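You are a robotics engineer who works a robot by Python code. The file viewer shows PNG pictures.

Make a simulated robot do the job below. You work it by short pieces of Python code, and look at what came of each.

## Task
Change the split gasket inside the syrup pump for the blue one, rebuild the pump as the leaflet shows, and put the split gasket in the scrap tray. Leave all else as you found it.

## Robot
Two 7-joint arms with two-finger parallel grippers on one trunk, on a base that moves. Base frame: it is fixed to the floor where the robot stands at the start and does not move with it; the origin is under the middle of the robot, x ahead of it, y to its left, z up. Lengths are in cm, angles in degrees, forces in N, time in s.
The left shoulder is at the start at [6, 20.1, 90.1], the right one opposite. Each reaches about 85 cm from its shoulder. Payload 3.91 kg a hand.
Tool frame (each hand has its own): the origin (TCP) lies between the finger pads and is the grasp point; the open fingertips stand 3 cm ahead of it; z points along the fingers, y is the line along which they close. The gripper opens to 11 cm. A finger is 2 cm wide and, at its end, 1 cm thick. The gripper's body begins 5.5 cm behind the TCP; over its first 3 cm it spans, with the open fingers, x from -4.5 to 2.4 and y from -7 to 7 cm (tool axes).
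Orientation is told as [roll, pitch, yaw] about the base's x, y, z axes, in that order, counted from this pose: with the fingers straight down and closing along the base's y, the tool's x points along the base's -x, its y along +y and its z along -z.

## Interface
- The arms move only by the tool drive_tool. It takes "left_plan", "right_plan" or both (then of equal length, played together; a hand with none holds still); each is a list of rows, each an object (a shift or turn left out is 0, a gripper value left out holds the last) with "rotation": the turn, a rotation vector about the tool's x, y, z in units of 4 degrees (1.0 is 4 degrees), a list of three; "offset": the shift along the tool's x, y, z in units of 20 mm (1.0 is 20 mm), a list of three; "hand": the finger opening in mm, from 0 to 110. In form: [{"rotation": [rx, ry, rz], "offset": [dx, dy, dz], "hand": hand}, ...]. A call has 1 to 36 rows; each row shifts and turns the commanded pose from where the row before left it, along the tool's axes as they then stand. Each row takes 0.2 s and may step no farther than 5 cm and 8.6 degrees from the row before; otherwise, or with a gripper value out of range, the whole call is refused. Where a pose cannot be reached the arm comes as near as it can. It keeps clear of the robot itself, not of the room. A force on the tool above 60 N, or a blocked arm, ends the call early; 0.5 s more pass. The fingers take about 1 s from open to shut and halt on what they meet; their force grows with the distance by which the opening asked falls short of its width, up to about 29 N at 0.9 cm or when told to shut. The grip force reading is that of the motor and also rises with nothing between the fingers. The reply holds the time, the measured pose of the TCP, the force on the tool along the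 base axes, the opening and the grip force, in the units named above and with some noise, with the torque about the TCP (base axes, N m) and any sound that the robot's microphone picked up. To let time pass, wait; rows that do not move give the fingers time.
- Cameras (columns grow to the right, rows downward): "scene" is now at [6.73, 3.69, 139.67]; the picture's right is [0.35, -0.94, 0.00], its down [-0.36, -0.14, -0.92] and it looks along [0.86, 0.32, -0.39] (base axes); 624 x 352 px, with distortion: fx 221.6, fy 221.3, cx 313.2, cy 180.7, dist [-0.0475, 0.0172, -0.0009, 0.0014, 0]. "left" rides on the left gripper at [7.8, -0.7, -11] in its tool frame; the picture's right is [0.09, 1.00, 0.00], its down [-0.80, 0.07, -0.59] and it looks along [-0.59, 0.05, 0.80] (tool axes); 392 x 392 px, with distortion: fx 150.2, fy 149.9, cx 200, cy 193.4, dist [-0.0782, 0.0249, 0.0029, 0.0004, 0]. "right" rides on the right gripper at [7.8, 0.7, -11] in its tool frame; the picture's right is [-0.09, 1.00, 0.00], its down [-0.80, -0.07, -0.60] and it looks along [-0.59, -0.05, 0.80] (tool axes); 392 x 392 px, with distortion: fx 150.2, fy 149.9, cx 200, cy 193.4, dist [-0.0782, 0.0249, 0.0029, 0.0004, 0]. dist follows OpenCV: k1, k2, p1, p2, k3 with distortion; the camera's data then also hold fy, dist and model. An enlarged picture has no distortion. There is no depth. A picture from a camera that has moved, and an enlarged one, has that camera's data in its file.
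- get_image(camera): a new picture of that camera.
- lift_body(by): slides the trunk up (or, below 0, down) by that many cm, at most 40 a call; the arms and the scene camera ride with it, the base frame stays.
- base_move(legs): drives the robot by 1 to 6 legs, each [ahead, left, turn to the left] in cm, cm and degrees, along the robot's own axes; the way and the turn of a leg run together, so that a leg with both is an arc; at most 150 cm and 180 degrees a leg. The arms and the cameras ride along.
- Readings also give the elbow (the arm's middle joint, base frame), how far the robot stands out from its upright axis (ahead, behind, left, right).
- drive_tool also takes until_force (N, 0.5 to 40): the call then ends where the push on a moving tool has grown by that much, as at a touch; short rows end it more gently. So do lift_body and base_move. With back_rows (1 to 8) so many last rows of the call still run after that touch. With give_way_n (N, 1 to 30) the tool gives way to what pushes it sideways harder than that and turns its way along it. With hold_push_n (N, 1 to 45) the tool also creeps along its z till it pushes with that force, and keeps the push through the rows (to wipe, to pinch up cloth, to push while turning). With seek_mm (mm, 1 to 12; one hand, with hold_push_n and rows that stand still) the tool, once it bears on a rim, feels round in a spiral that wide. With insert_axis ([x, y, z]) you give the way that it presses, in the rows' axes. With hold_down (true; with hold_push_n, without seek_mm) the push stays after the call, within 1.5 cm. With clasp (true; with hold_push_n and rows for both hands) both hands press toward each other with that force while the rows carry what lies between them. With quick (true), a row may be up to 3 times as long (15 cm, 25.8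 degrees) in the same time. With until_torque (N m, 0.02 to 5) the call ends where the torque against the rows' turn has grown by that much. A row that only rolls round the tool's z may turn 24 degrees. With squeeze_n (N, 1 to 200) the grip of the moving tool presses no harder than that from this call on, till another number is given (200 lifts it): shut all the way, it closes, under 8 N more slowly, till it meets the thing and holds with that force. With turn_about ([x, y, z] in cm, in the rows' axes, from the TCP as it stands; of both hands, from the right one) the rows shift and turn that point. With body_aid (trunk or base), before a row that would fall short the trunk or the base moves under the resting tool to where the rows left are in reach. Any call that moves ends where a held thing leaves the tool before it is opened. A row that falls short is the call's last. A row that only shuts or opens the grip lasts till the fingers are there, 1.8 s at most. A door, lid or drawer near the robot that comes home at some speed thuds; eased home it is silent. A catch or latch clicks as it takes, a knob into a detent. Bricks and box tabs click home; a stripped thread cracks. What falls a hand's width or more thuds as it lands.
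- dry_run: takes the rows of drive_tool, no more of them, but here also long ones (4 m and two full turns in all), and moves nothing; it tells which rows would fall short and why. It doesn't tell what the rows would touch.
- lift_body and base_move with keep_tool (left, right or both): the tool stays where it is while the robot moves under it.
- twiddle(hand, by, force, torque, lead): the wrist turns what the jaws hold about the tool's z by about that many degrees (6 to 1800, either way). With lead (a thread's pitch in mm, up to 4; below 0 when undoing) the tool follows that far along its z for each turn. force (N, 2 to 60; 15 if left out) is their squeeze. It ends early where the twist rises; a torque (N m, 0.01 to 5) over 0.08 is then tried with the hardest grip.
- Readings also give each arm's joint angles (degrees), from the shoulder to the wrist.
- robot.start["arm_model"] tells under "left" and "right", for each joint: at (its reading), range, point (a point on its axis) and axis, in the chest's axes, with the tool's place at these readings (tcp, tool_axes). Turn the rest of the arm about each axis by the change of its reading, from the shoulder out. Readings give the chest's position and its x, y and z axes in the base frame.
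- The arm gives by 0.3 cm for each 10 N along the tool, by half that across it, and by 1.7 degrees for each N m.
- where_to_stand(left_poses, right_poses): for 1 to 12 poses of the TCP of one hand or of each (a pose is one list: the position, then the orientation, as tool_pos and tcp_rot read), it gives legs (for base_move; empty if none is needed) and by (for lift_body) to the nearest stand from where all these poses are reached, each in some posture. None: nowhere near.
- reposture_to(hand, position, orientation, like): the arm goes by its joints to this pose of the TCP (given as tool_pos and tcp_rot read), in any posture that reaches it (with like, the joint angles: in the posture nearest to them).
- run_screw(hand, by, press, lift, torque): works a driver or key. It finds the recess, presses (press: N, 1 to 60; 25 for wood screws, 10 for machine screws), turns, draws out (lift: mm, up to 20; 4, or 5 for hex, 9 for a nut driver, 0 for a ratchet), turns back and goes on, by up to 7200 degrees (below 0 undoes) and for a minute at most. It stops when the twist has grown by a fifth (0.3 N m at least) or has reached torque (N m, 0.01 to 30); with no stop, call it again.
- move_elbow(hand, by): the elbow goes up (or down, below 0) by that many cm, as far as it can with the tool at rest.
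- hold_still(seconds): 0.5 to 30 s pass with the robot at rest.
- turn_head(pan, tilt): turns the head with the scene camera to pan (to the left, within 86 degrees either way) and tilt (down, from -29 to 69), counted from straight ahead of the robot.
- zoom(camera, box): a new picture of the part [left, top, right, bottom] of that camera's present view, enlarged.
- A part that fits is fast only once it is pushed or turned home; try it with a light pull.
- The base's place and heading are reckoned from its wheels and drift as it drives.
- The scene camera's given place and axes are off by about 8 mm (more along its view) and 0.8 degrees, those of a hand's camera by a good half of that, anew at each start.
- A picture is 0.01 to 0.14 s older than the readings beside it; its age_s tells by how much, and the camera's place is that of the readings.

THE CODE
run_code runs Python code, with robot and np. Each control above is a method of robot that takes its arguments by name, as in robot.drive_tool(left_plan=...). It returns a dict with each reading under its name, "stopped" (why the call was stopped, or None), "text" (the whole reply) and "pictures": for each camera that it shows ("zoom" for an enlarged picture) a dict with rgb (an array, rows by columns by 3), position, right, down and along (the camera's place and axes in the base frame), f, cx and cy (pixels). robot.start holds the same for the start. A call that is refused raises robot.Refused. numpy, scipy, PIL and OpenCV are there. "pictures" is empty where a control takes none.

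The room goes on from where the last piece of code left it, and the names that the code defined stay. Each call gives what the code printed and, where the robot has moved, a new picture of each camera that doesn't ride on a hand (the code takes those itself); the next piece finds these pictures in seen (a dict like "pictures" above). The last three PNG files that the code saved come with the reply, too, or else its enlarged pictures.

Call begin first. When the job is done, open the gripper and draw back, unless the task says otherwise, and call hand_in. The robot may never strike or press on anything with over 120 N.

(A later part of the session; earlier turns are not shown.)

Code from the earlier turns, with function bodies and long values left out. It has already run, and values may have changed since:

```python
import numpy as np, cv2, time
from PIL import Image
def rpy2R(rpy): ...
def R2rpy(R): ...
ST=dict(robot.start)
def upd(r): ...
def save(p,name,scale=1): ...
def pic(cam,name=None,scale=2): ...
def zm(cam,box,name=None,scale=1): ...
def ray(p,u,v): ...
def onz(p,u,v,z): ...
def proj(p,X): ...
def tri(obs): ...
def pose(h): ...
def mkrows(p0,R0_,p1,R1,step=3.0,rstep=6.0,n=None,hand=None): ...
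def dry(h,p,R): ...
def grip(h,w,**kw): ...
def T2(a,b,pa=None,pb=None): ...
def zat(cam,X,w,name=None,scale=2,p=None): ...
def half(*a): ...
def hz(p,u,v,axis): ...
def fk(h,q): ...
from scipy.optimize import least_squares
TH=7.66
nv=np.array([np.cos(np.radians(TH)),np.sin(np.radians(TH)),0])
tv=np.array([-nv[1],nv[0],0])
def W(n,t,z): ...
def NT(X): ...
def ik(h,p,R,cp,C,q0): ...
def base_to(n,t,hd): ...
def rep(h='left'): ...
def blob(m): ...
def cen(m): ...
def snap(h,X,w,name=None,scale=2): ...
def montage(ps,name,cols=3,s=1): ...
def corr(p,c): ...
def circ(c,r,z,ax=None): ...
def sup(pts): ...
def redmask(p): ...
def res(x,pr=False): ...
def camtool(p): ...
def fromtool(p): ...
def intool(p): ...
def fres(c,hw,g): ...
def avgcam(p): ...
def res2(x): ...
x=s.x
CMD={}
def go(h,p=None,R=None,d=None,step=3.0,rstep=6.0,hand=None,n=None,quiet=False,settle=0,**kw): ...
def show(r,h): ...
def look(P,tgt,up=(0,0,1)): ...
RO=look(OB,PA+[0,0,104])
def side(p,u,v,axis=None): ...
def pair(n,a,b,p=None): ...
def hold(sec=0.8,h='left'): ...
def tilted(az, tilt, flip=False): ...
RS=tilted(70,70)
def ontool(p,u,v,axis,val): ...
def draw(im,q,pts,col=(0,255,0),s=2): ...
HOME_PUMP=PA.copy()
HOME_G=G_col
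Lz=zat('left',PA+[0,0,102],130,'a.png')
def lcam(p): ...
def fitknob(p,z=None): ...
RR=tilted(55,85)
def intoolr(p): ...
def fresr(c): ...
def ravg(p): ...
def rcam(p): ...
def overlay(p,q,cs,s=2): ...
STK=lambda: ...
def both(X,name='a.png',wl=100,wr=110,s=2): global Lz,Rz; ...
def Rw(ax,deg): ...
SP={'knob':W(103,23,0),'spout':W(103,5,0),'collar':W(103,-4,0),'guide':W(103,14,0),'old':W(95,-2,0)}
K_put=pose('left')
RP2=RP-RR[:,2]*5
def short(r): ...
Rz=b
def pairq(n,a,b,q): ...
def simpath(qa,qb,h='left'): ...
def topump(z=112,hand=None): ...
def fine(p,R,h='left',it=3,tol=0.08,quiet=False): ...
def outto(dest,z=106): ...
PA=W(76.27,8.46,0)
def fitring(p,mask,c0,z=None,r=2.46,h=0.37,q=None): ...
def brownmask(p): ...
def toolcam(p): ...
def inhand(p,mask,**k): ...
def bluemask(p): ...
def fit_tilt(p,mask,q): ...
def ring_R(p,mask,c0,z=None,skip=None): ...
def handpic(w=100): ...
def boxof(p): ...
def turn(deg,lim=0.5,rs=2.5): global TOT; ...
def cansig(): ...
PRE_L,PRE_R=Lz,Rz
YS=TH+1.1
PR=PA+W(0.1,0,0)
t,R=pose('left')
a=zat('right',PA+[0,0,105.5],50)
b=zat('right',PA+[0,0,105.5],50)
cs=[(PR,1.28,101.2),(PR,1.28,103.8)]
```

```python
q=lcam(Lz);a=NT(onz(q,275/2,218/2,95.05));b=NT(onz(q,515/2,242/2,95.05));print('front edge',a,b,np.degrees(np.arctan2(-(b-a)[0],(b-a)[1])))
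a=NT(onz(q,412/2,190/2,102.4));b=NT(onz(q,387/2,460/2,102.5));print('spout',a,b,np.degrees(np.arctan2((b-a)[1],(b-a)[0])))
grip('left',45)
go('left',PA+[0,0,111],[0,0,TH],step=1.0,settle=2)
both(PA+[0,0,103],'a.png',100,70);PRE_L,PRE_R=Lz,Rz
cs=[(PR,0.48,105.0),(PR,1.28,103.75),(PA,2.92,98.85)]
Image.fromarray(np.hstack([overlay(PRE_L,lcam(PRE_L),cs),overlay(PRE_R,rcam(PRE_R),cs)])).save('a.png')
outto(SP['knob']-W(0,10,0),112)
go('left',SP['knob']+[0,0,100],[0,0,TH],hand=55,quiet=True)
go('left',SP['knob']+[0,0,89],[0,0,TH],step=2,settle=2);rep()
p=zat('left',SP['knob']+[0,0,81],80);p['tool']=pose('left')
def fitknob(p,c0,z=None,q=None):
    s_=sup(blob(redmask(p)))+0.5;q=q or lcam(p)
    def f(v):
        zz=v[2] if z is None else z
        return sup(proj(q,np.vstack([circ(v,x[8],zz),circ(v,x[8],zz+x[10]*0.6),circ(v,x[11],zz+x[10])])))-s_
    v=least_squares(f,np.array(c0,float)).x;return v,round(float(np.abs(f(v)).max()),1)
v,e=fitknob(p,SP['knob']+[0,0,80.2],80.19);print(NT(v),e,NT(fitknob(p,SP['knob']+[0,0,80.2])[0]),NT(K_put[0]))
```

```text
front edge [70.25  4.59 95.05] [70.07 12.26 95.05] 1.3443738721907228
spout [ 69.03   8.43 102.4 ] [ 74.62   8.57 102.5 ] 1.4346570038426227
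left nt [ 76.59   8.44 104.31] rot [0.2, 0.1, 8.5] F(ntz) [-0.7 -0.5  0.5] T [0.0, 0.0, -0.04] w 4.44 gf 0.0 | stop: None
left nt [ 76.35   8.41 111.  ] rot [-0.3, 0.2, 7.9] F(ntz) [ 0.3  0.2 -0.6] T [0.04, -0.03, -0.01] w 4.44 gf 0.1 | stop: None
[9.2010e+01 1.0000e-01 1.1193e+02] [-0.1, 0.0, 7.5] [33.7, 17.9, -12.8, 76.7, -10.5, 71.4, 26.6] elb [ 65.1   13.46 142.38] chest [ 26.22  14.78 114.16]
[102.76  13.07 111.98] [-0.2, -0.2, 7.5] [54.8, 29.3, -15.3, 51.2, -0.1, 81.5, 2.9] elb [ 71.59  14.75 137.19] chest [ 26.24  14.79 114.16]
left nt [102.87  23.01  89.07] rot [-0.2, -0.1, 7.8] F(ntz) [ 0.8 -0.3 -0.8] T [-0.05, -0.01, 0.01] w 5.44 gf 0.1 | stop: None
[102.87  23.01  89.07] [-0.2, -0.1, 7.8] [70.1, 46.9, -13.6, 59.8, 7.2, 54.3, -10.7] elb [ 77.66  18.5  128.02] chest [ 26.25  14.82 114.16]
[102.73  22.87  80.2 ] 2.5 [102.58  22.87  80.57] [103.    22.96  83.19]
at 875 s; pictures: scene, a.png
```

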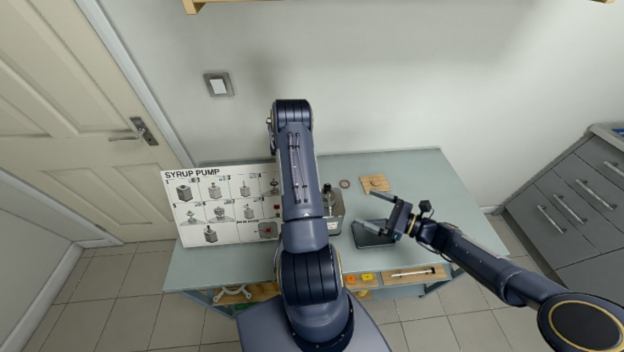

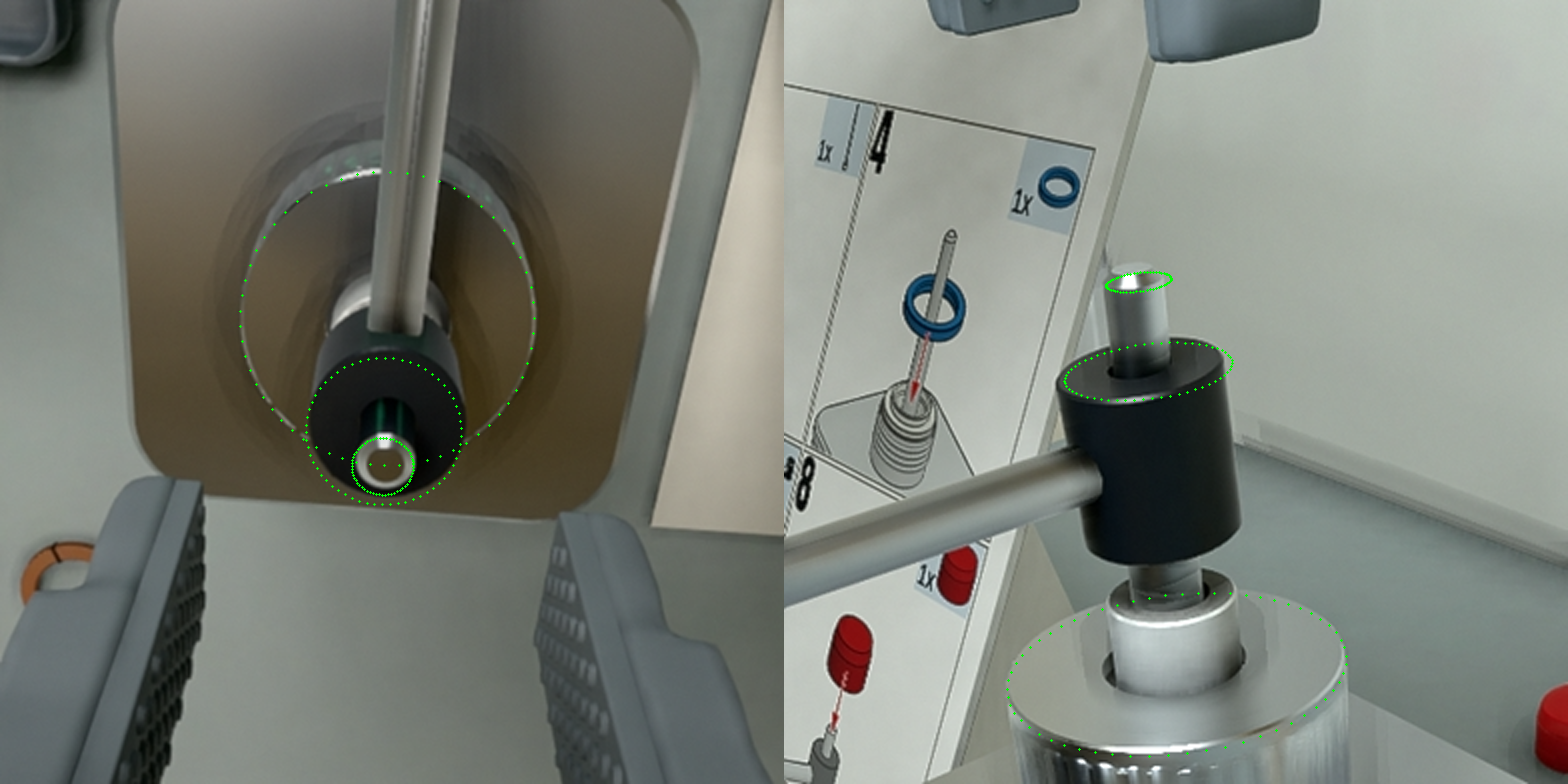

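```python
T=W(102.77,22.87,83.25)
go('left',T+[0,0,0.3],[0,0,TH],step=0.8,until_force=4)
fine(T,[0,0,TH])
grip('left',0,squeeze_n=200)
go('left',d=[0,0,3],step=0.6)
p=zat('left',pose('left')[0]+[0,0,-2],100);p['tool']=pose('left');KN_h=p
dz=80.19-83.25
vk,e=fitknob(p,[0,0,dz],dz,toolcam(p));print('in hand',np.round(vk,2),e,np.round(fitknob(p,[0,0,dz],None,toolcam(p))[0],2))
go('left',SP['knob']+[0,0,100],[0,0,TH],quiet=True)
go('left',W(103,12,112),[0,0,TH],quiet=True)
topump(112)
PR=W(76.31,8.48,0)
TK=PR-vk[0]*nv-vk[1]*tv
go('left',TK+[0,0,109.0],[0,0,TH],step=0.7,quiet=True)
fine(TK+[0,0,108.8],[0,0,TH])
both(PA+[0,0,105.5],'a.png',100,50)
t,R=pose('left');cs=[(PR,1.78,t[2]-3.25),(PR,1.78,t[2]-1.8),(PR,0.48,105.0)]
Image.fromarray(np.hstack([overlay(Lz,lcam(Lz),cs),overlay(Rz,rcam(Rz),cs)])).save('a.png')
```

```text
left nt [102.76  22.82  83.42] rot [-0.2, -0.1, 7.8] F(ntz) [ 0.4 -1.2 -0.5] T [-0.01, 0.0, -0.01] w 5.44 gf 0.1 | stop: None
left nt [102.69  22.76  83.19] rot [0.4, 0.3, 7.9] F(ntz) [-0.2  1.   0.1] T [0.0, 0.0, -0.02] w 5.44 gf 0.1 | stop: None
left nt [102.72  22.74  83.22] rot [0.0, 0.2, 7.8] F(ntz) [-0.5 -0.5  1.6] T [-0.04, 0.02, 0.04] w 3.41 gf 28.8 | stop: None
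left nt [102.74  22.84  86.36] rot [0.1, 0.2, 7.8] F(ntz) [ 1.1 -0.3 -0.6] T [0.03, 0.0, 0.02] w 3.41 gf 28.4 | stop: None
in hand [-0.1  -0.02 -3.06] 5.6 [-0.23 -0.02 -2.82]
left nt [ 76.25   8.41 112.  ] rot [0.2, 0.0, 7.3] F(ntz) [ 0.1 -0.3 -0.2] T [0.0, 0.0, -0.02] w 3.41 gf 28.3 | stop: None
[ 76.25   8.41 112.  ] [0.2, 0.0, 7.3] [30.5, -10.9, -12.1, 114.4, -19.1, 63.5, 33.8] elb [ 52.83  24.28 146.49] chest [ 26.13  14.85 114.07]
left nt [ 76.46   8.44 108.68] rot [-0.2, 0.4, 7.3] F(ntz) [0.5 0.1 0. ] T [-0.01, 0.06, -0.02] w 3.41 gf 28.8 | stop: None
at 893 s; pictures: scene, a.png
```

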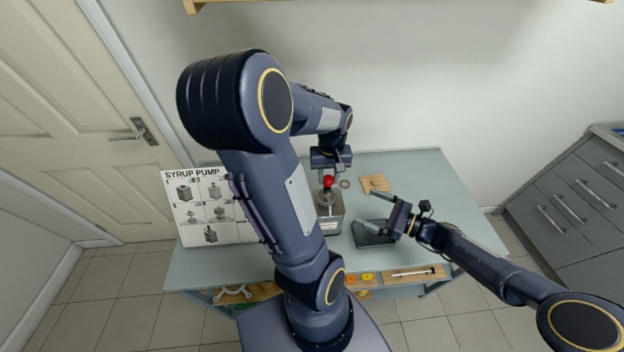

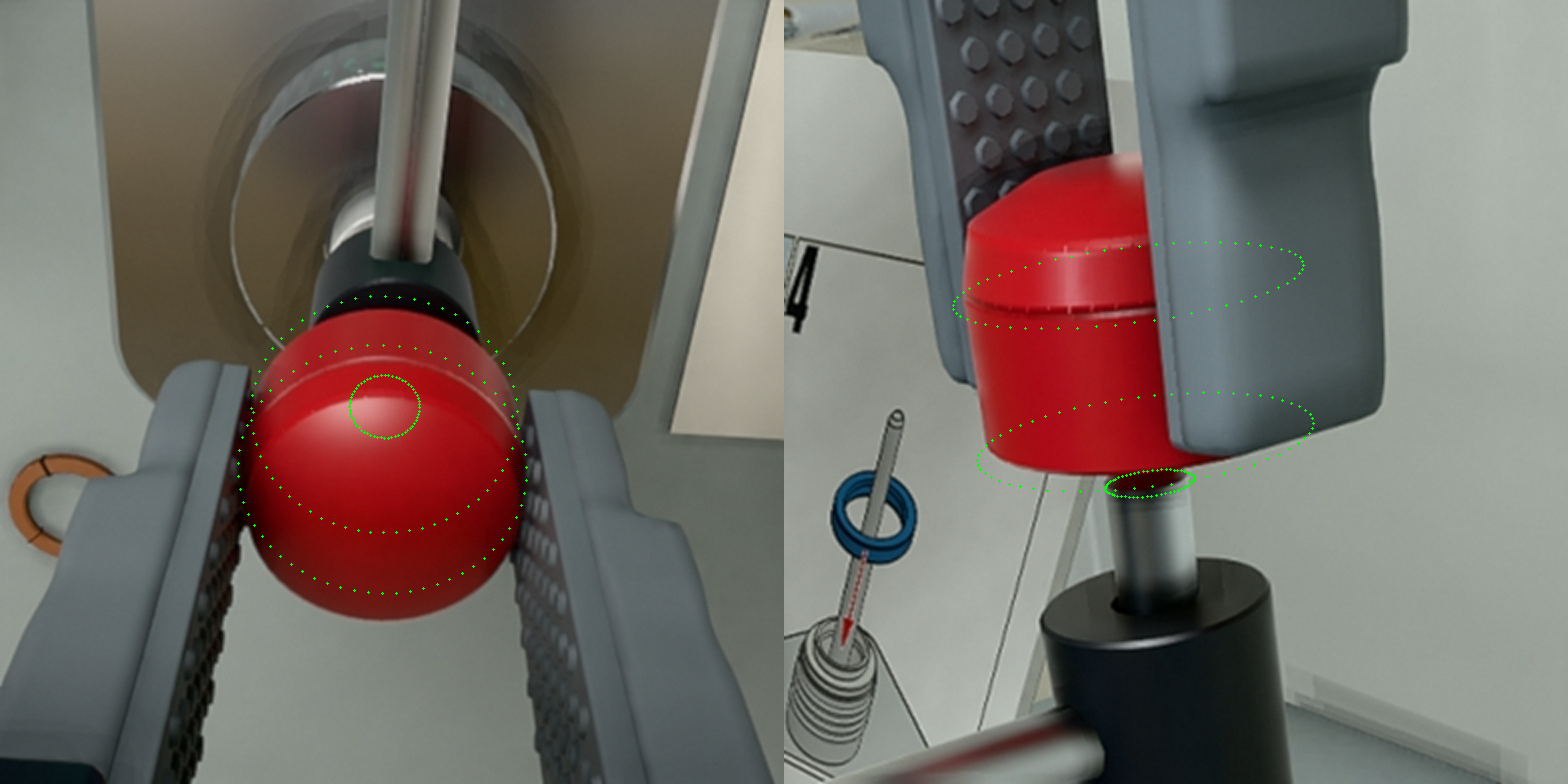

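```python
go('left',d=W(-0.07,0,0),R=Rw([0,1,0],-0.2)@CMD['left'][1],n=1,settle=1)
r=go('left',d=[0,0,-2.1],step=0.06,until_force=3);hold(0.6)
both(PA+[0,0,104.5],'a.png',100,50)
```

```text
left nt [ 76.43   8.46 108.7 ] rot [-0.2, -0.3, 7.3] F(ntz) [-1.4  0.7  0.5] T [0.02, 0.0, -0.01] w 3.41 gf 28.8 | stop: None
left nt [ 76.37   8.46 106.91] rot [-0.2, -0.3, 7.3] F(ntz) [-0.3  0.8  1. ] T [0.02, 0.03, -0.02] w 3.41 gf 28.9 | stop: stopped in row 31 (left hand): the force on the tool changed by as much as was asked; the commanded pose now lies on the row's line, as far along as the tool got
left nt [ 76.37   8.46 106.91] rot [-0.2, -0.3, 7.3] F(ntz) [-0.2  0.8  1.5] T [0.0, -0.03, 0.0] w 3.41 gf 28.9 | stop: None
at 902 s; pictures: scene, a.png
```

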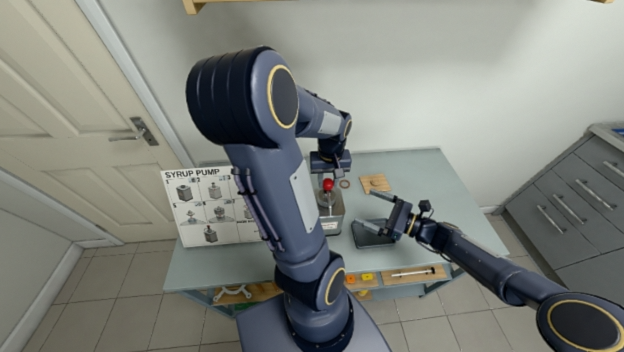

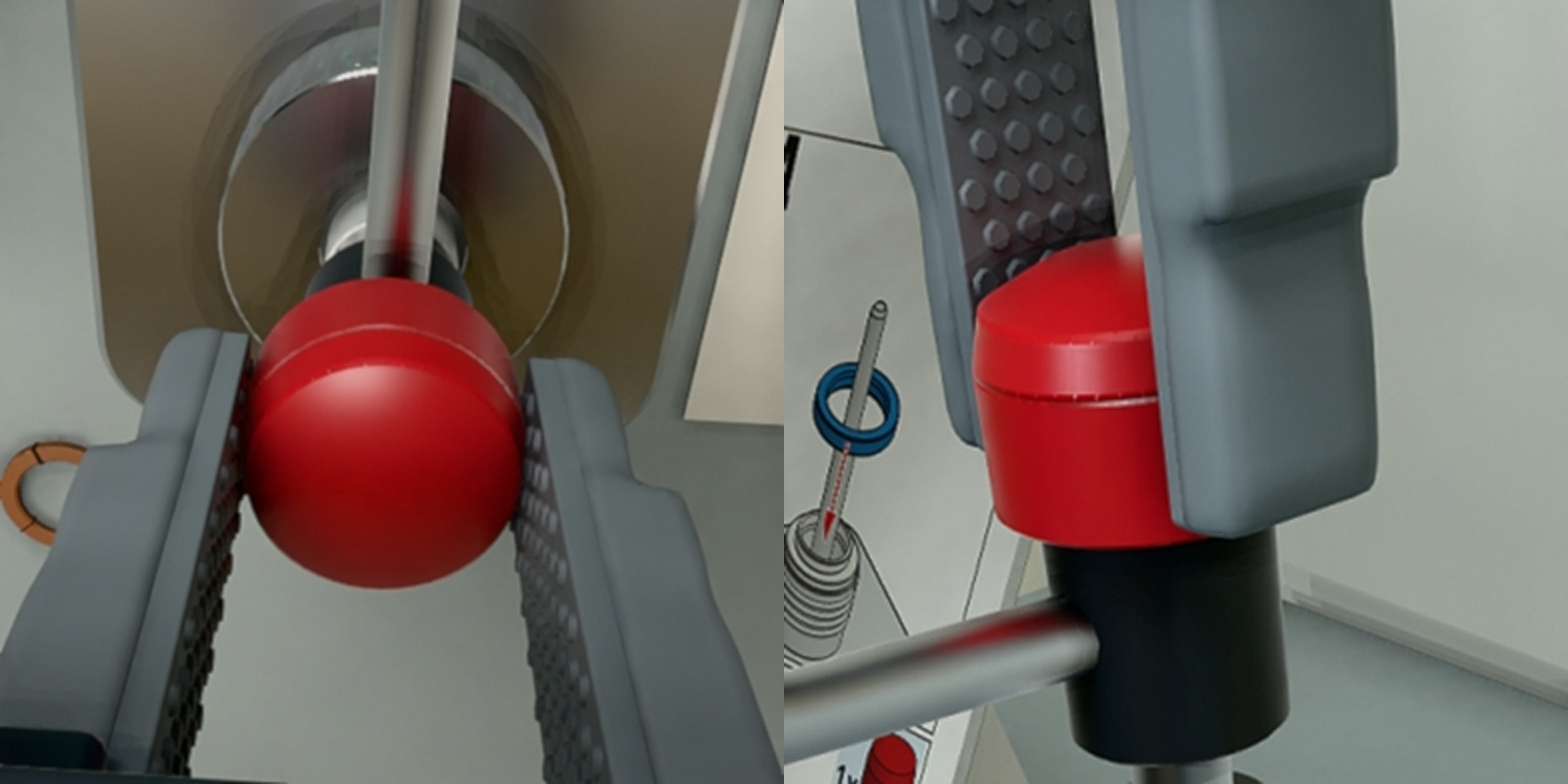

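```python
for i in range(9):
    r=go('left',d=[0,0,-0.09],n=1);r=hold(0.5)
    if r['left_force'][2]>15: break
a=zat('right',PA+[0,0,103.5],60,'a.png')
```

```text
left nt [ 76.33   8.53 107.08] rot [-0.2, -0.3, 7.3] F(ntz) [-0.6 -0.   2.7] T [0.03, -0.01, -0.02] w 3.41 gf 29.2 | stop: None
left nt [ 76.33   8.54 107.08] rot [-0.2, -0.3, 7.3] F(ntz) [ 0.2 -0.   2.8] T [0.02, -0.01, 0.01] w 3.41 gf 28.5 | stop: None
left nt [ 76.36   8.51 107.08] rot [-0.2, -0.3, 7.3] F(ntz) [-0.3  0.2  5.4] T [0.04, 0.0, -0.03] w 3.41 gf 28.2 | stop: None
left nt [ 76.36   8.5  107.08] rot [-0.2, -0.2, 7.3] F(ntz) [0.3 0.1 5.8] T [0.01, 0.02, 0.0] w 3.41 gf 29.0 | stop: None
left nt [ 76.49   8.47 106.91] rot [-0.1, -0.2, 7.3] F(ntz) [0.  0.8 8.2] T [0.02, 0.12, 0.04] w 3.41 gf 29.3 | stop: None
left nt [ 76.49   8.48 106.91] rot [-0.1, -0.2, 7.3] F(ntz) [-0.2  0.4  9.5] T [0.04, 0.1, 0.03] w 3.41 gf 28.7 | stop: None
left nt [ 76.49   8.51 106.91] rot [0.1, 0.1, 7.3] F(ntz) [-1.   1.9 12.4] T [0.16, 0.17, -0.01] w 3.41 gf 28.8 | stop: None
    ['heard: snap']
left nt [ 76.49   8.5  106.91] rot [0.1, 0.1, 7.3] F(ntz) [-1.2  1.3 11.1] T [0.16, 0.21, -0.01] w 3.41 gf 28.8 | stop: None
left nt [ 76.47   8.53 106.91] rot [-0.1, 0.1, 7.4] F(ntz) [-1.7 -0.2 14.5] T [0.06, 0.19, -0.02] w 3.41 gf 29.0 | stop: None
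left nt [ 76.47   8.53 106.91] rot [-0.1, 0.1, 7.4] F(ntz) [-1.2  1.5 14.6] T [0.11, 0.21, 0.0] w 3.41 gf 29.4 | stop: None
left nt [ 76.47   8.55 106.91] rot [-0.1, 0.1, 7.4] F(ntz) [-1.2  1.1 17.5] T [0.04, 0.29, 0.03] w 3.41 gf 29.0 | stop: None
left nt [ 76.48   8.57 106.91] rot [-0.2, 0.1, 7.4] F(ntz) [-1.8  0.8 16.7] T [0.05, 0.23, 0.01] w 3.41 gf 28.7 | stop: None
at 907 s; pictures: scene, a.png
```

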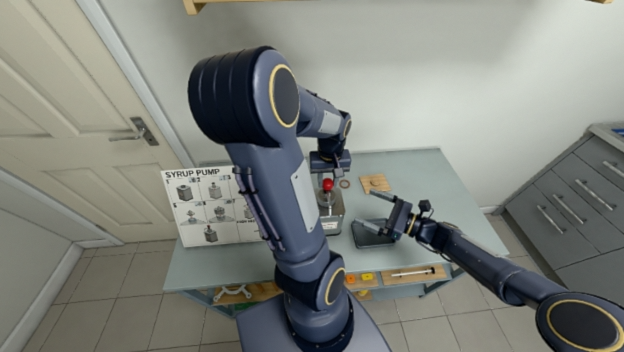

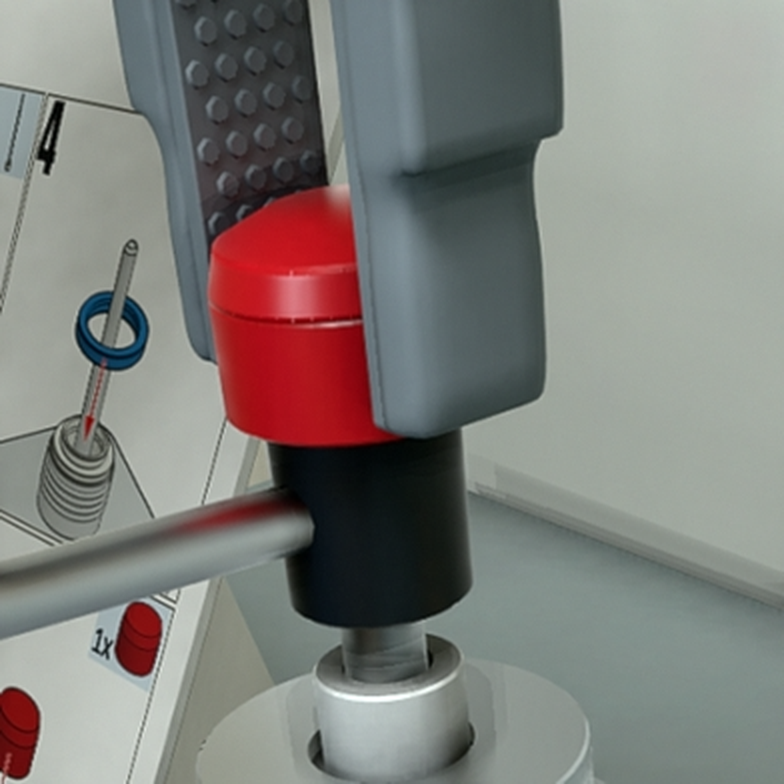

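```python
go('left',d=[0,0,0.55],n=4);hold(0.5)
go('left',d=[0,0,0.6],step=0.1,until_force=3.5);hold(0.6)
b=zat('right',PA+[0,0,103.5],60)
go('left',d=[0,0,-1.0],step=0.08,until_force=3);hold(0.5)
c=zat('right',PA+[0,0,103.5],60)
montage([a,b,c],'a.png',3,1.4)
```

```text
left nt [ 76.47   8.49 106.95] rot [0.0, 0.1, 7.4] F(ntz) [-1.1  1.   0. ] T [0.06, 0.12, -0.02] w 3.41 gf 28.9 | stop: None
left nt [ 76.47   8.48 106.95] rot [0.0, 0.1, 7.4] F(ntz) [-1.2  1.4  0.3] T [0.11, 0.16, -0.03] w 3.41 gf 28.5 | stop: None
left nt [ 76.35   8.33 107.45] rot [0.0, 0.1, 7.4] F(ntz) [-1.8  1.  -1.6] T [0.12, 0.15, 0.01] w 3.41 gf 29.3 | stop: None
left nt [ 76.35   8.33 107.45] rot [0.0, 0.1, 7.4] F(ntz) [-1.7  2.  -1.9] T [0.14, 0.13, 0.02] w 3.41 gf 28.8 | stop: None
left nt [ 76.4    8.4  106.99] rot [0.1, 0.1, 7.4] F(ntz) [-0.8  1.6  0.1] T [0.09, 0.07, -0.03] w 3.41 gf 28.4 | stop: stopped in row 9 (left hand): the force on the tool changed by as much as was asked; the commanded pose now lies on the row's line, as far along as the tool got
left nt [ 76.4    8.4  106.99] rot [0.1, 0.1, 7.4] F(ntz) [-1.3  2.6  0.5] T [0.06, 0.06, -0.02] w 3.41 gf 28.3 | stop: None
at 914 s; pictures: scene, a.png
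```

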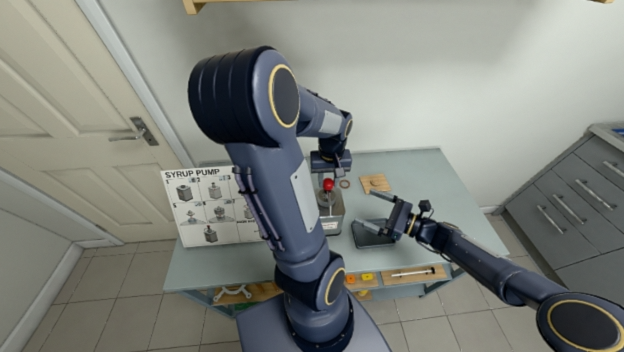

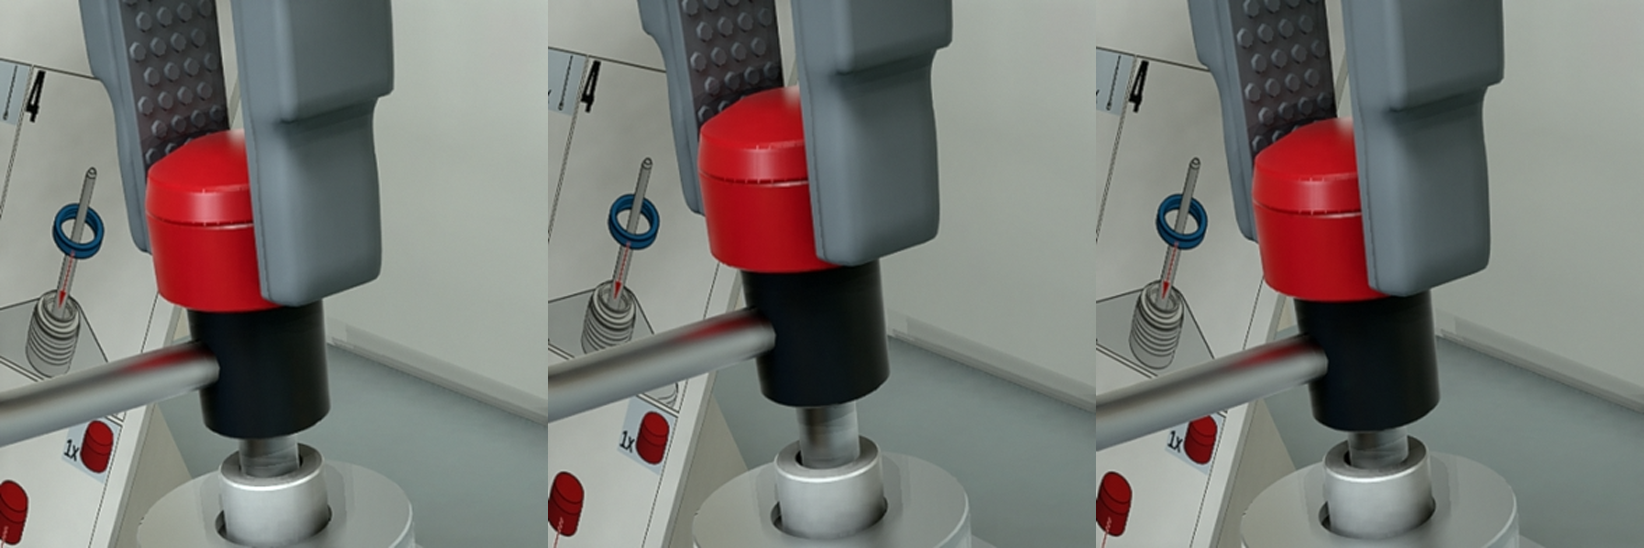

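```python
grip('left',55);CMD.pop('left')
go('left',PA+[0,0,113],[0,0,TH],step=1.0,settle=2)
both(PA+W(-2,0,100),'a.png',150,130)
cs=[(PA,r_,z) for r_,z in [(2.92,98.85),(2.92,96.0),(1.28,101.2),(1.78,103.8)]]
Image.fromarray(np.hstack([overlay(Lz,lcam(Lz),cs),overlay(Rz,rcam(Rz),cs)])).save('a.png')
go('right',RP2-RR[:,2]*10,RR,hand=20)
go('right',W(50,-38,108),RO);rep('right')
```

```text
left nt [ 76.48   8.45 107.  ] rot [-0.3, -0.2, 7.3] F(ntz) [-0.5  0.2  0.3] T [0.01, -0.01, 0.04] w 5.49 gf 0.1 | stop: None
left nt [ 76.18   8.51 113.11] rot [0.2, -0.3, 7.9] F(ntz) [1.3 0.  0.2] T [0.01, 0.0, -0.02] w 5.49 gf 0.1 | stop: None
right nt [ 61.8  -12.1  103.68] rot [-3.4, 85.0, -120.8] F(ntz) [ 0.9 -0.1 -0.6] T [0.03, 0.0, -0.03] w 1.95 gf 0.1 | stop: None
right nt [ 49.8  -38.14 107.93] rot [-178.6, 80.3, 55.1] F(ntz) [-0.  -0.2  0.7] T [0.01, -0.02, -0.03] w 1.95 gf 0.1 | stop: None
[ 49.8  -38.14 107.93] [-178.6, 80.3, 55.1] [1.1, 82.9, 11.6, 37.1, 59.8, 102.1, 66.5] elb [ 18.48 -29.91 117.65] chest [ 26.02  14.68 114.17]
at 921 s; pictures: scene, a.png
```

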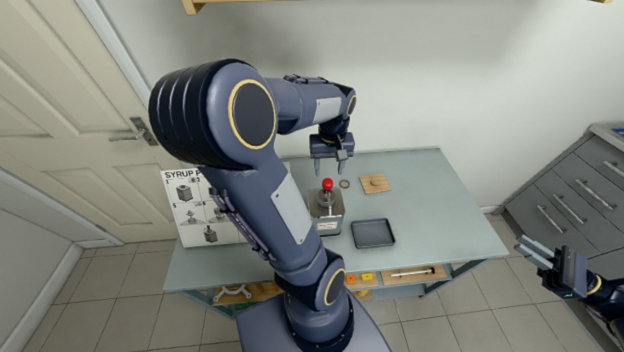

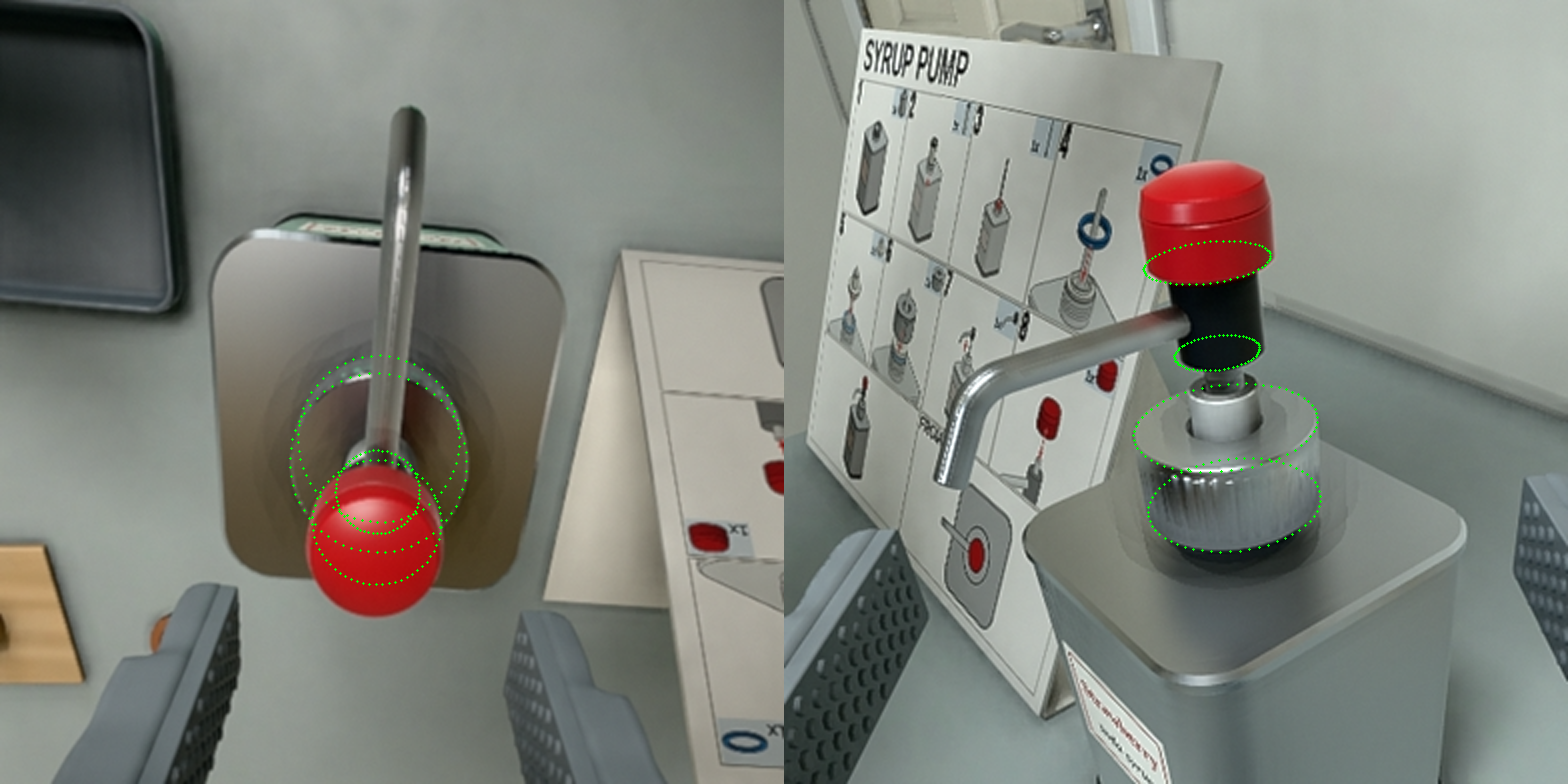

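```python
CC=PA+[0,0,97.45]
go('left',W(78,-3,116),[0,0,TH],quiet=True);rep()
dry('left',W(78,-5,114),RS)
go('left',W(78,-5,114),RS,hand=85);rep()
go('left',CC-RS[:,2]*12,RS,step=2);rep()
go('left',CC-RS[:,2]*6,RS,step=1,until_force=5)
fine(CC-RS[:,2]*6,RS)
p=zat('left',CC,130);p['tool']=pose('left')
Image.fromarray(overlay(p,lcam(p),cs)).save('a.png')
```

```text
[ 78.    -3.03 116.  ] [0.2, 0.2, 7.8] [23.4, 1.2, -2.3, 97.9, -18.8, 73.0, 48.9] elb [ 58.38  19.21 145.91] chest [ 26.03  14.67 114.17]
every row is in reach
left nt [ 78.02  -4.99 113.86] rot [-0.7, 70.1, -103.1] F(ntz) [-0.2  0.5  0.7] T [0.02, 0.0, -0.02] w 8.52 gf 0.1 | stop: None
[ 78.02  -4.99 113.86] [-0.7, 70.1, -103.1] [-5.7, 37.4, -20.9, 88.8, -53.8, 108.3, -36.4] elb [ 60.7   -0.36 140.38] chest [ 26.12  14.7  114.18]
left nt [ 72.24  -2.03 101.58] rot [-0.5, 70.2, -102.7] F(ntz) [-0.3  1.3 -0.9] T [-0.02, -0.01, 0.03] w 8.52 gf 0.1 | stop: None
[ 72.24  -2.03 101.58] [-0.5, 70.2, -102.7] [-4.1, 48.3, -18.7, 102.1, -47.3, 93.6, -17.0] elb [ 61.3   -5.59 135.84] chest [ 26.12  14.7  114.18]
left nt [74.44  3.24 99.34] rot [-0.5, 70.2, -102.7] F(ntz) [-0.1  0.2 -0.9] T [0.01, 0.01, 0.01] w 8.52 gf 0.0 | stop: None
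left nt [74.31  3.15 99.56] rot [0.2, 70.1, -102.2] F(ntz) [ 0.5 -0.2 -0.5] T [0.03, -0.02, 0.01] w 8.52 gf 0.2 | stop: None
at 933 s; pictures: scene, a.png
```

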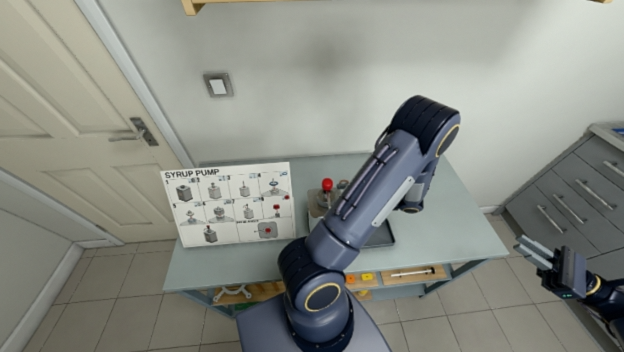

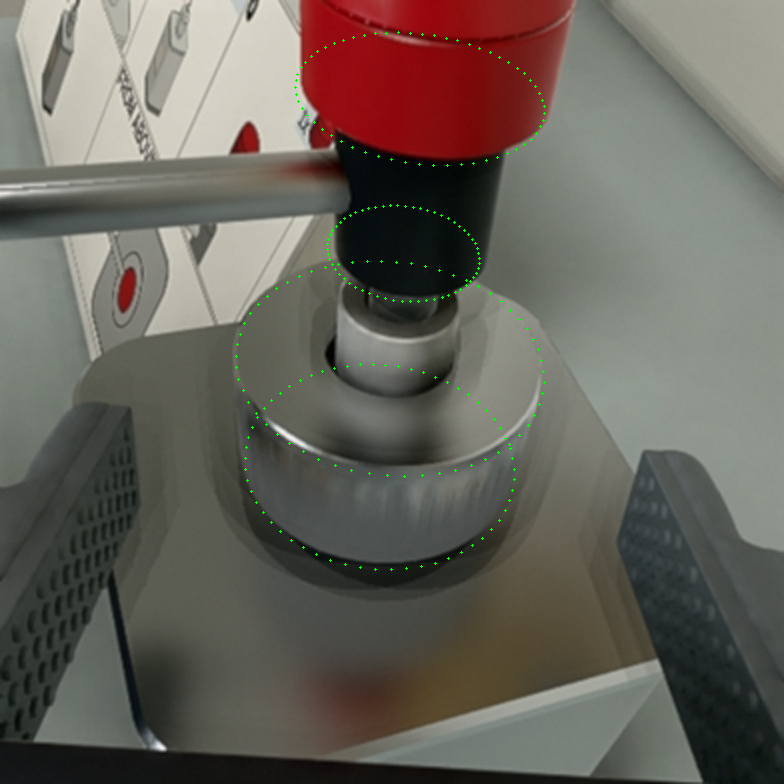

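```python
go('left',CC-RS[:,2]*1.0,RS,step=0.7,until_force=5)
fine(CC-RS[:,2]*1.0+[0,0,0.05],RS)
grip('left',0,squeeze_n=200);hold(0.6)
G2=pose('left')
la=zat('left',pose('left')[0],120)
for i in range(5):
    go('left',d=[0,0,0.3],n=2,quiet=True);r=hold(0.5)
lb=zat('left',pose('left')[0],120);montage([la,lb],'a.png',2,1.5)
```

```text
left nt [75.87  7.68 97.79] rot [0.2, 70.1, -102.2] F(ntz) [ 0.4  0.5 -0.1] T [0.02, -0.01, -0.01] w 8.52 gf 0.0 | stop: None
left nt [75.85  7.58 97.88] rot [-0.3, 70.2, -102.6] F(ntz) [ 0.  -0.6  0. ] T [0.05, -0.05, -0.02] w 8.52 gf 0.2 | stop: None
left nt [75.84  7.63 97.93] rot [-0.5, 70.0, -102.8] F(ntz) [0.6 1.7 3.4] T [-0.1, -0.03, -0.02] w 5.75 gf 28.3 | stop: None
left nt [75.84  7.63 97.93] rot [-0.5, 70.1, -102.7] F(ntz) [-0.3  2.   3.4] T [-0.09, 0.03, 0.0] w 5.75 gf 28.9 | stop: None
left nt [75.84  7.63 97.93] rot [-0.5, 70.1, -102.8] F(ntz) [-3.3  1.2 -8.5] T [0.0, -0.07, 0.04] w 5.75 gf 28.5 | stop: None
left nt [76.22  7.79 97.97] rot [-0.8, 69.7, -103.0] F(ntz) [ -0.1  -0.5 -20.6] T [-0.19, 0.06, 0.01] w 5.75 gf 29.0 | stop: None
left nt [76.12  7.64 98.28] rot [-0.8, 69.6, -103.1] F(ntz) [ -0.5  -0.5 -22.9] T [-0.18, 0.06, 0.01] w 5.75 gf 28.6 | stop: None
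left nt [76.    7.7  98.97] rot [-0.8, 69.6, -103.1] F(ntz) [  0.4  -0.8 -21. ] T [-0.24, 0.04, -0.01] w 5.75 gf 28.8 | stop: None
left nt [76.05  7.61 99.22] rot [-0.8, 69.8, -103.2] F(ntz) [  0.9   0.1 -21.3] T [-0.17, 0.02, 0.01] w 5.75 gf 28.8 | stop: None
at 946 s; pictures: scene, a.png
```

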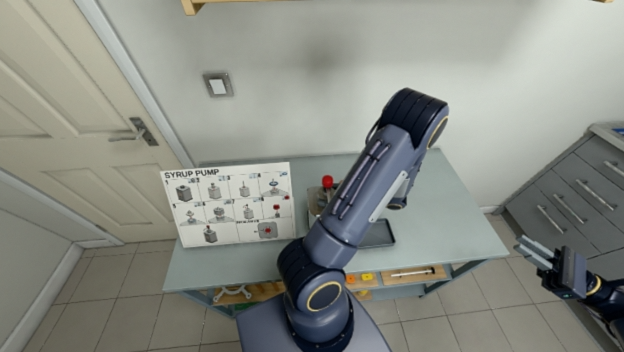

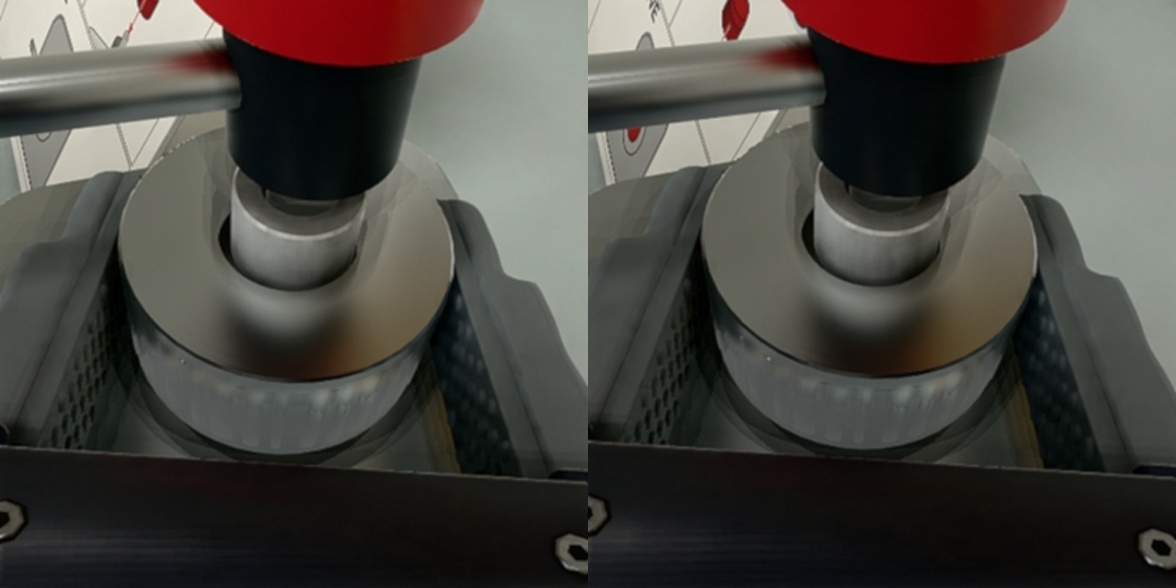

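```python
go('left',d=W(26.5,0,0),step=0.75,until_force=8);rep()
assert not ST['stopped']
dd=HOME_G[0]-pose('left')[0];dd[2]=0
go('left',d=dd,step=0.6,until_force=8);rep()
assert not ST['stopped']
dd=HOME_G[0]-pose('left')[0];dd[2]=0;go('left',d=dd,n=2)
for i in range(14):
    go('left',d=[0,0,-0.2],n=1,quiet=True);r=hold(0.5)
    if r['left_force'][2]>-3: break
lb=pic('left','a.png',2)
```

```text
left nt [102.49   7.93  99.27] rot [-0.4, 69.9, -102.8] F(ntz) [  0.7   0.  -20.9] T [-0.2, 0.04, 0.03] w 5.75 gf 29.0 | stop: None
[102.49   7.93  99.27] [-0.4, 69.9, -102.8] [28.2, 57.8, -29.0, 61.9, -61.0, 78.6, -51.6] elb [ 73.3   -1.   126.75] chest [ 26.27  14.62 114.29]
left nt [103.42  25.74  99.41] rot [-0.4, 69.9, -102.7] F(ntz) [ -0.2  -0.1 -22.4] T [-0.21, 0.02, -0.02] w 5.75 gf 28.5 | stop: None
[103.42  25.74  99.41] [-0.4, 69.9, -102.7] [40.4, 48.5, -34.5, 77.4, -70.9, 58.3, -46.5] elb [ 75.07   5.53 129.49] chest [ 26.39  14.72 114.1 ]
left nt [103.2   26.01  99.5 ] rot [-0.4, 69.9, -102.7] F(ntz) [ -0.1  -0.6 -21. ] T [-0.2, 0.03, -0.02] w 5.75 gf 28.8 | stop: None
left nt [103.31  25.92  99.33] rot [-0.4, 69.9, -102.8] F(ntz) [ -0.   -0.2 -22.1] T [-0.19, 0.05, -0.01] w 5.75 gf 28.9 | stop: None
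left nt [103.24  25.89  98.91] rot [-0.4, 69.9, -102.8] F(ntz) [  0.5   0.1 -21. ] T [-0.22, 0.07, 0.0] w 5.75 gf 28.9 | stop: None
left nt [103.27  25.89  98.77] rot [-0.4, 69.9, -102.8] F(ntz) [ -0.4   0.2 -20.4] T [-0.17, 0.03, -0.04] w 5.75 gf 29.1 | stop: None
left nt [103.28  25.94  98.49] rot [-0.4, 69.9, -102.8] F(ntz) [  0.1   0.3 -20.6] T [-0.22, 0.05, 0.02] w 5.75 gf 27.9 | stop: None
left nt [103.34  26.01  98.4 ] rot [-0.4, 69.9, -102.8] F(ntz) [  0.4  -0.2 -21.7] T [-0.21, 0.06, -0.03] w 5.75 gf 28.5 | stop: None
left nt [103.21  25.92  98.14] rot [-0.4, 69.9, -102.8] F(ntz) [ -0.2   0.4 -22.3] T [-0.18, 0.01, 0.0] w 5.75 gf 28.9 | stop: None
left nt [103.28  25.85  97.87] rot [-0.4, 69.9, -102.8] F(ntz) [ -0.1   0.3 -20.9] T [-0.21, 0.07, -0.01] w 5.75 gf 28.5 | stop: None
left nt [103.26  25.97  98.02] rot [0.3, 70.0, -102.1] F(ntz) [  0.3  -0.  -14.5] T [-0.25, 0.02, 0.03] w 5.75 gf 29.3 | stop: None
left nt [103.26  25.97  98.02] rot [0.3, 70.0, -102.1] F(ntz) [ 2.2  2.2 -9.3] T [-0.27, 0.0, 0.12] w 5.75 gf 29.2 | stop: None
left nt [103.26  25.97  98.01] rot [0.2, 70.1, -102.1] F(ntz) [ 0.9  2.3 -2.7] T [-0.22, -0.02, -0.02] w 5.75 gf 28.8 | stop: None
at 976 s; pictures: scene, a.png
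```

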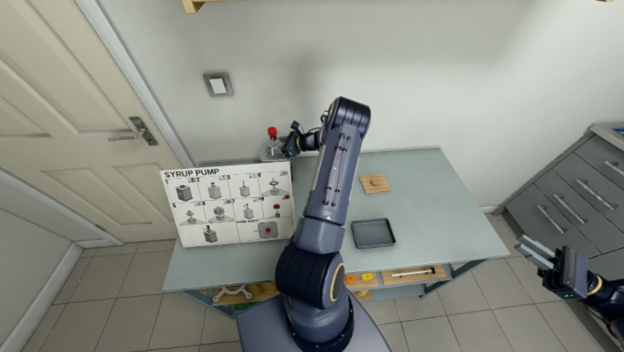

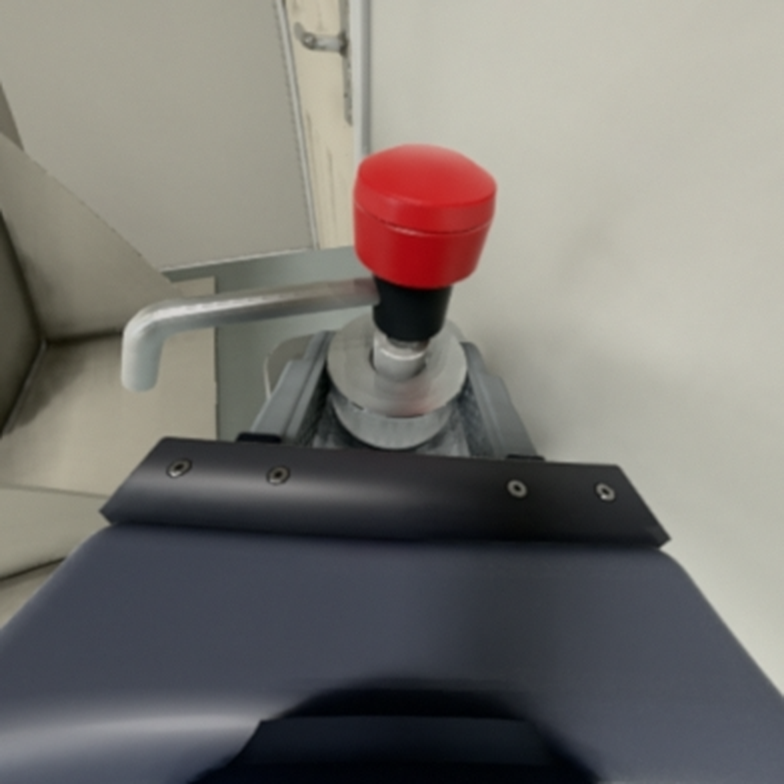

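```python
grip('left',85);CMD.pop('left')
go('left',d=-RS[:,2]*9+[0,0,0.3],step=1.0,until_force=6)
go('left',W(97,9,107),RS,step=2)
go('left',W(96,8,113),[0,0,TH]);rep()
go('left',HOME_PUMP+[0,0,113],[0,0,TH],settle=2)
p=zat('left',HOME_PUMP+W(-2,0,100),150);p['tool']=pose('left');FIN=p
cs=[(HOME_PUMP,r_,z) for r_,z in [(2.92,98.85),(1.78,103.8)]]
i1=overlay(p,lcam(p),cs)
go('left',W(98,4,113),[0,0,TH],quiet=True,hand=62)
go('left',SP['old']+[0,0,88],[0,0,TH],step=2.5,settle=2);rep()
p=zat('left',SP['old']+[0,0,80.3],80);p['tool']=pose('left')
v,e=fitring(p,brownmask(p),SP['old']+[0,0,80.06],80.06,r=2.45);print(NT(v),e)
Image.fromarray(np.hstack([i1,overlay(p,lcam(p),[(v,2.45,80.06),(v,2.45,80.43)])])).save('a.png')
```

```text
left nt [103.28  25.84  97.73] rot [-0.2, 70.2, -102.4] F(ntz) [0.5 0.5 0.2] T [0.0, 0.01, 0.02] w 8.46 gf 0.2 | stop: None
left nt [100.43  17.99 100.72] rot [-0.2, 70.2, -102.5] F(ntz) [ 0.1 -0.8  0.2] T [-0.01, -0.02, 0.01] w 8.46 gf 0.1 | stop: None
left nt [ 96.93   9.13 106.79] rot [0.1, 69.5, -102.3] F(ntz) [0.2 0.1 0.2] T [-0.01, -0.02, -0.03] w 8.46 gf 0.1 | stop: None
left nt [ 95.91   8.09 112.85] rot [-0.2, 0.4, 8.0] F(ntz) [-0.4  1.3  0.3] T [0.0, 0.0, 0.04] w 8.46 gf 0.0 | stop: None
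[ 95.91   8.09 112.85] [-0.2, 0.4, 8.0] [35.6, 19.7, -28.0, 69.9, -0.3, 75.2, 9.8] elb [ 66.46  13.24 142.03] chest [ 26.13  14.69 113.97]
left nt [103.61  26.87 112.72] rot [0.0, 0.1, 7.8] F(ntz) [-0.1  0.1 -0.2] T [-0.04, -0.02, 0.01] w 8.46 gf 0.1 | stop: None
left nt [94.76 -3.07 87.93] rot [-0.1, 0.3, 7.9] F(ntz) [-0.2 -0.4  0.9] T [-0.04, -0.01, -0.03] w 6.17 gf 0.0 | stop: None
[94.76 -3.07 87.93] [-0.1, 0.3, 7.9] [34.5, 47.6, -23.7, 74.5, 6.2, 45.1, 17.9] elb [ 73.88   4.05 130.67] chest [ 26.24  14.76 113.93]
[94.88 -2.93 80.06] 1.2
at 995 s; pictures: scene, a.png
```

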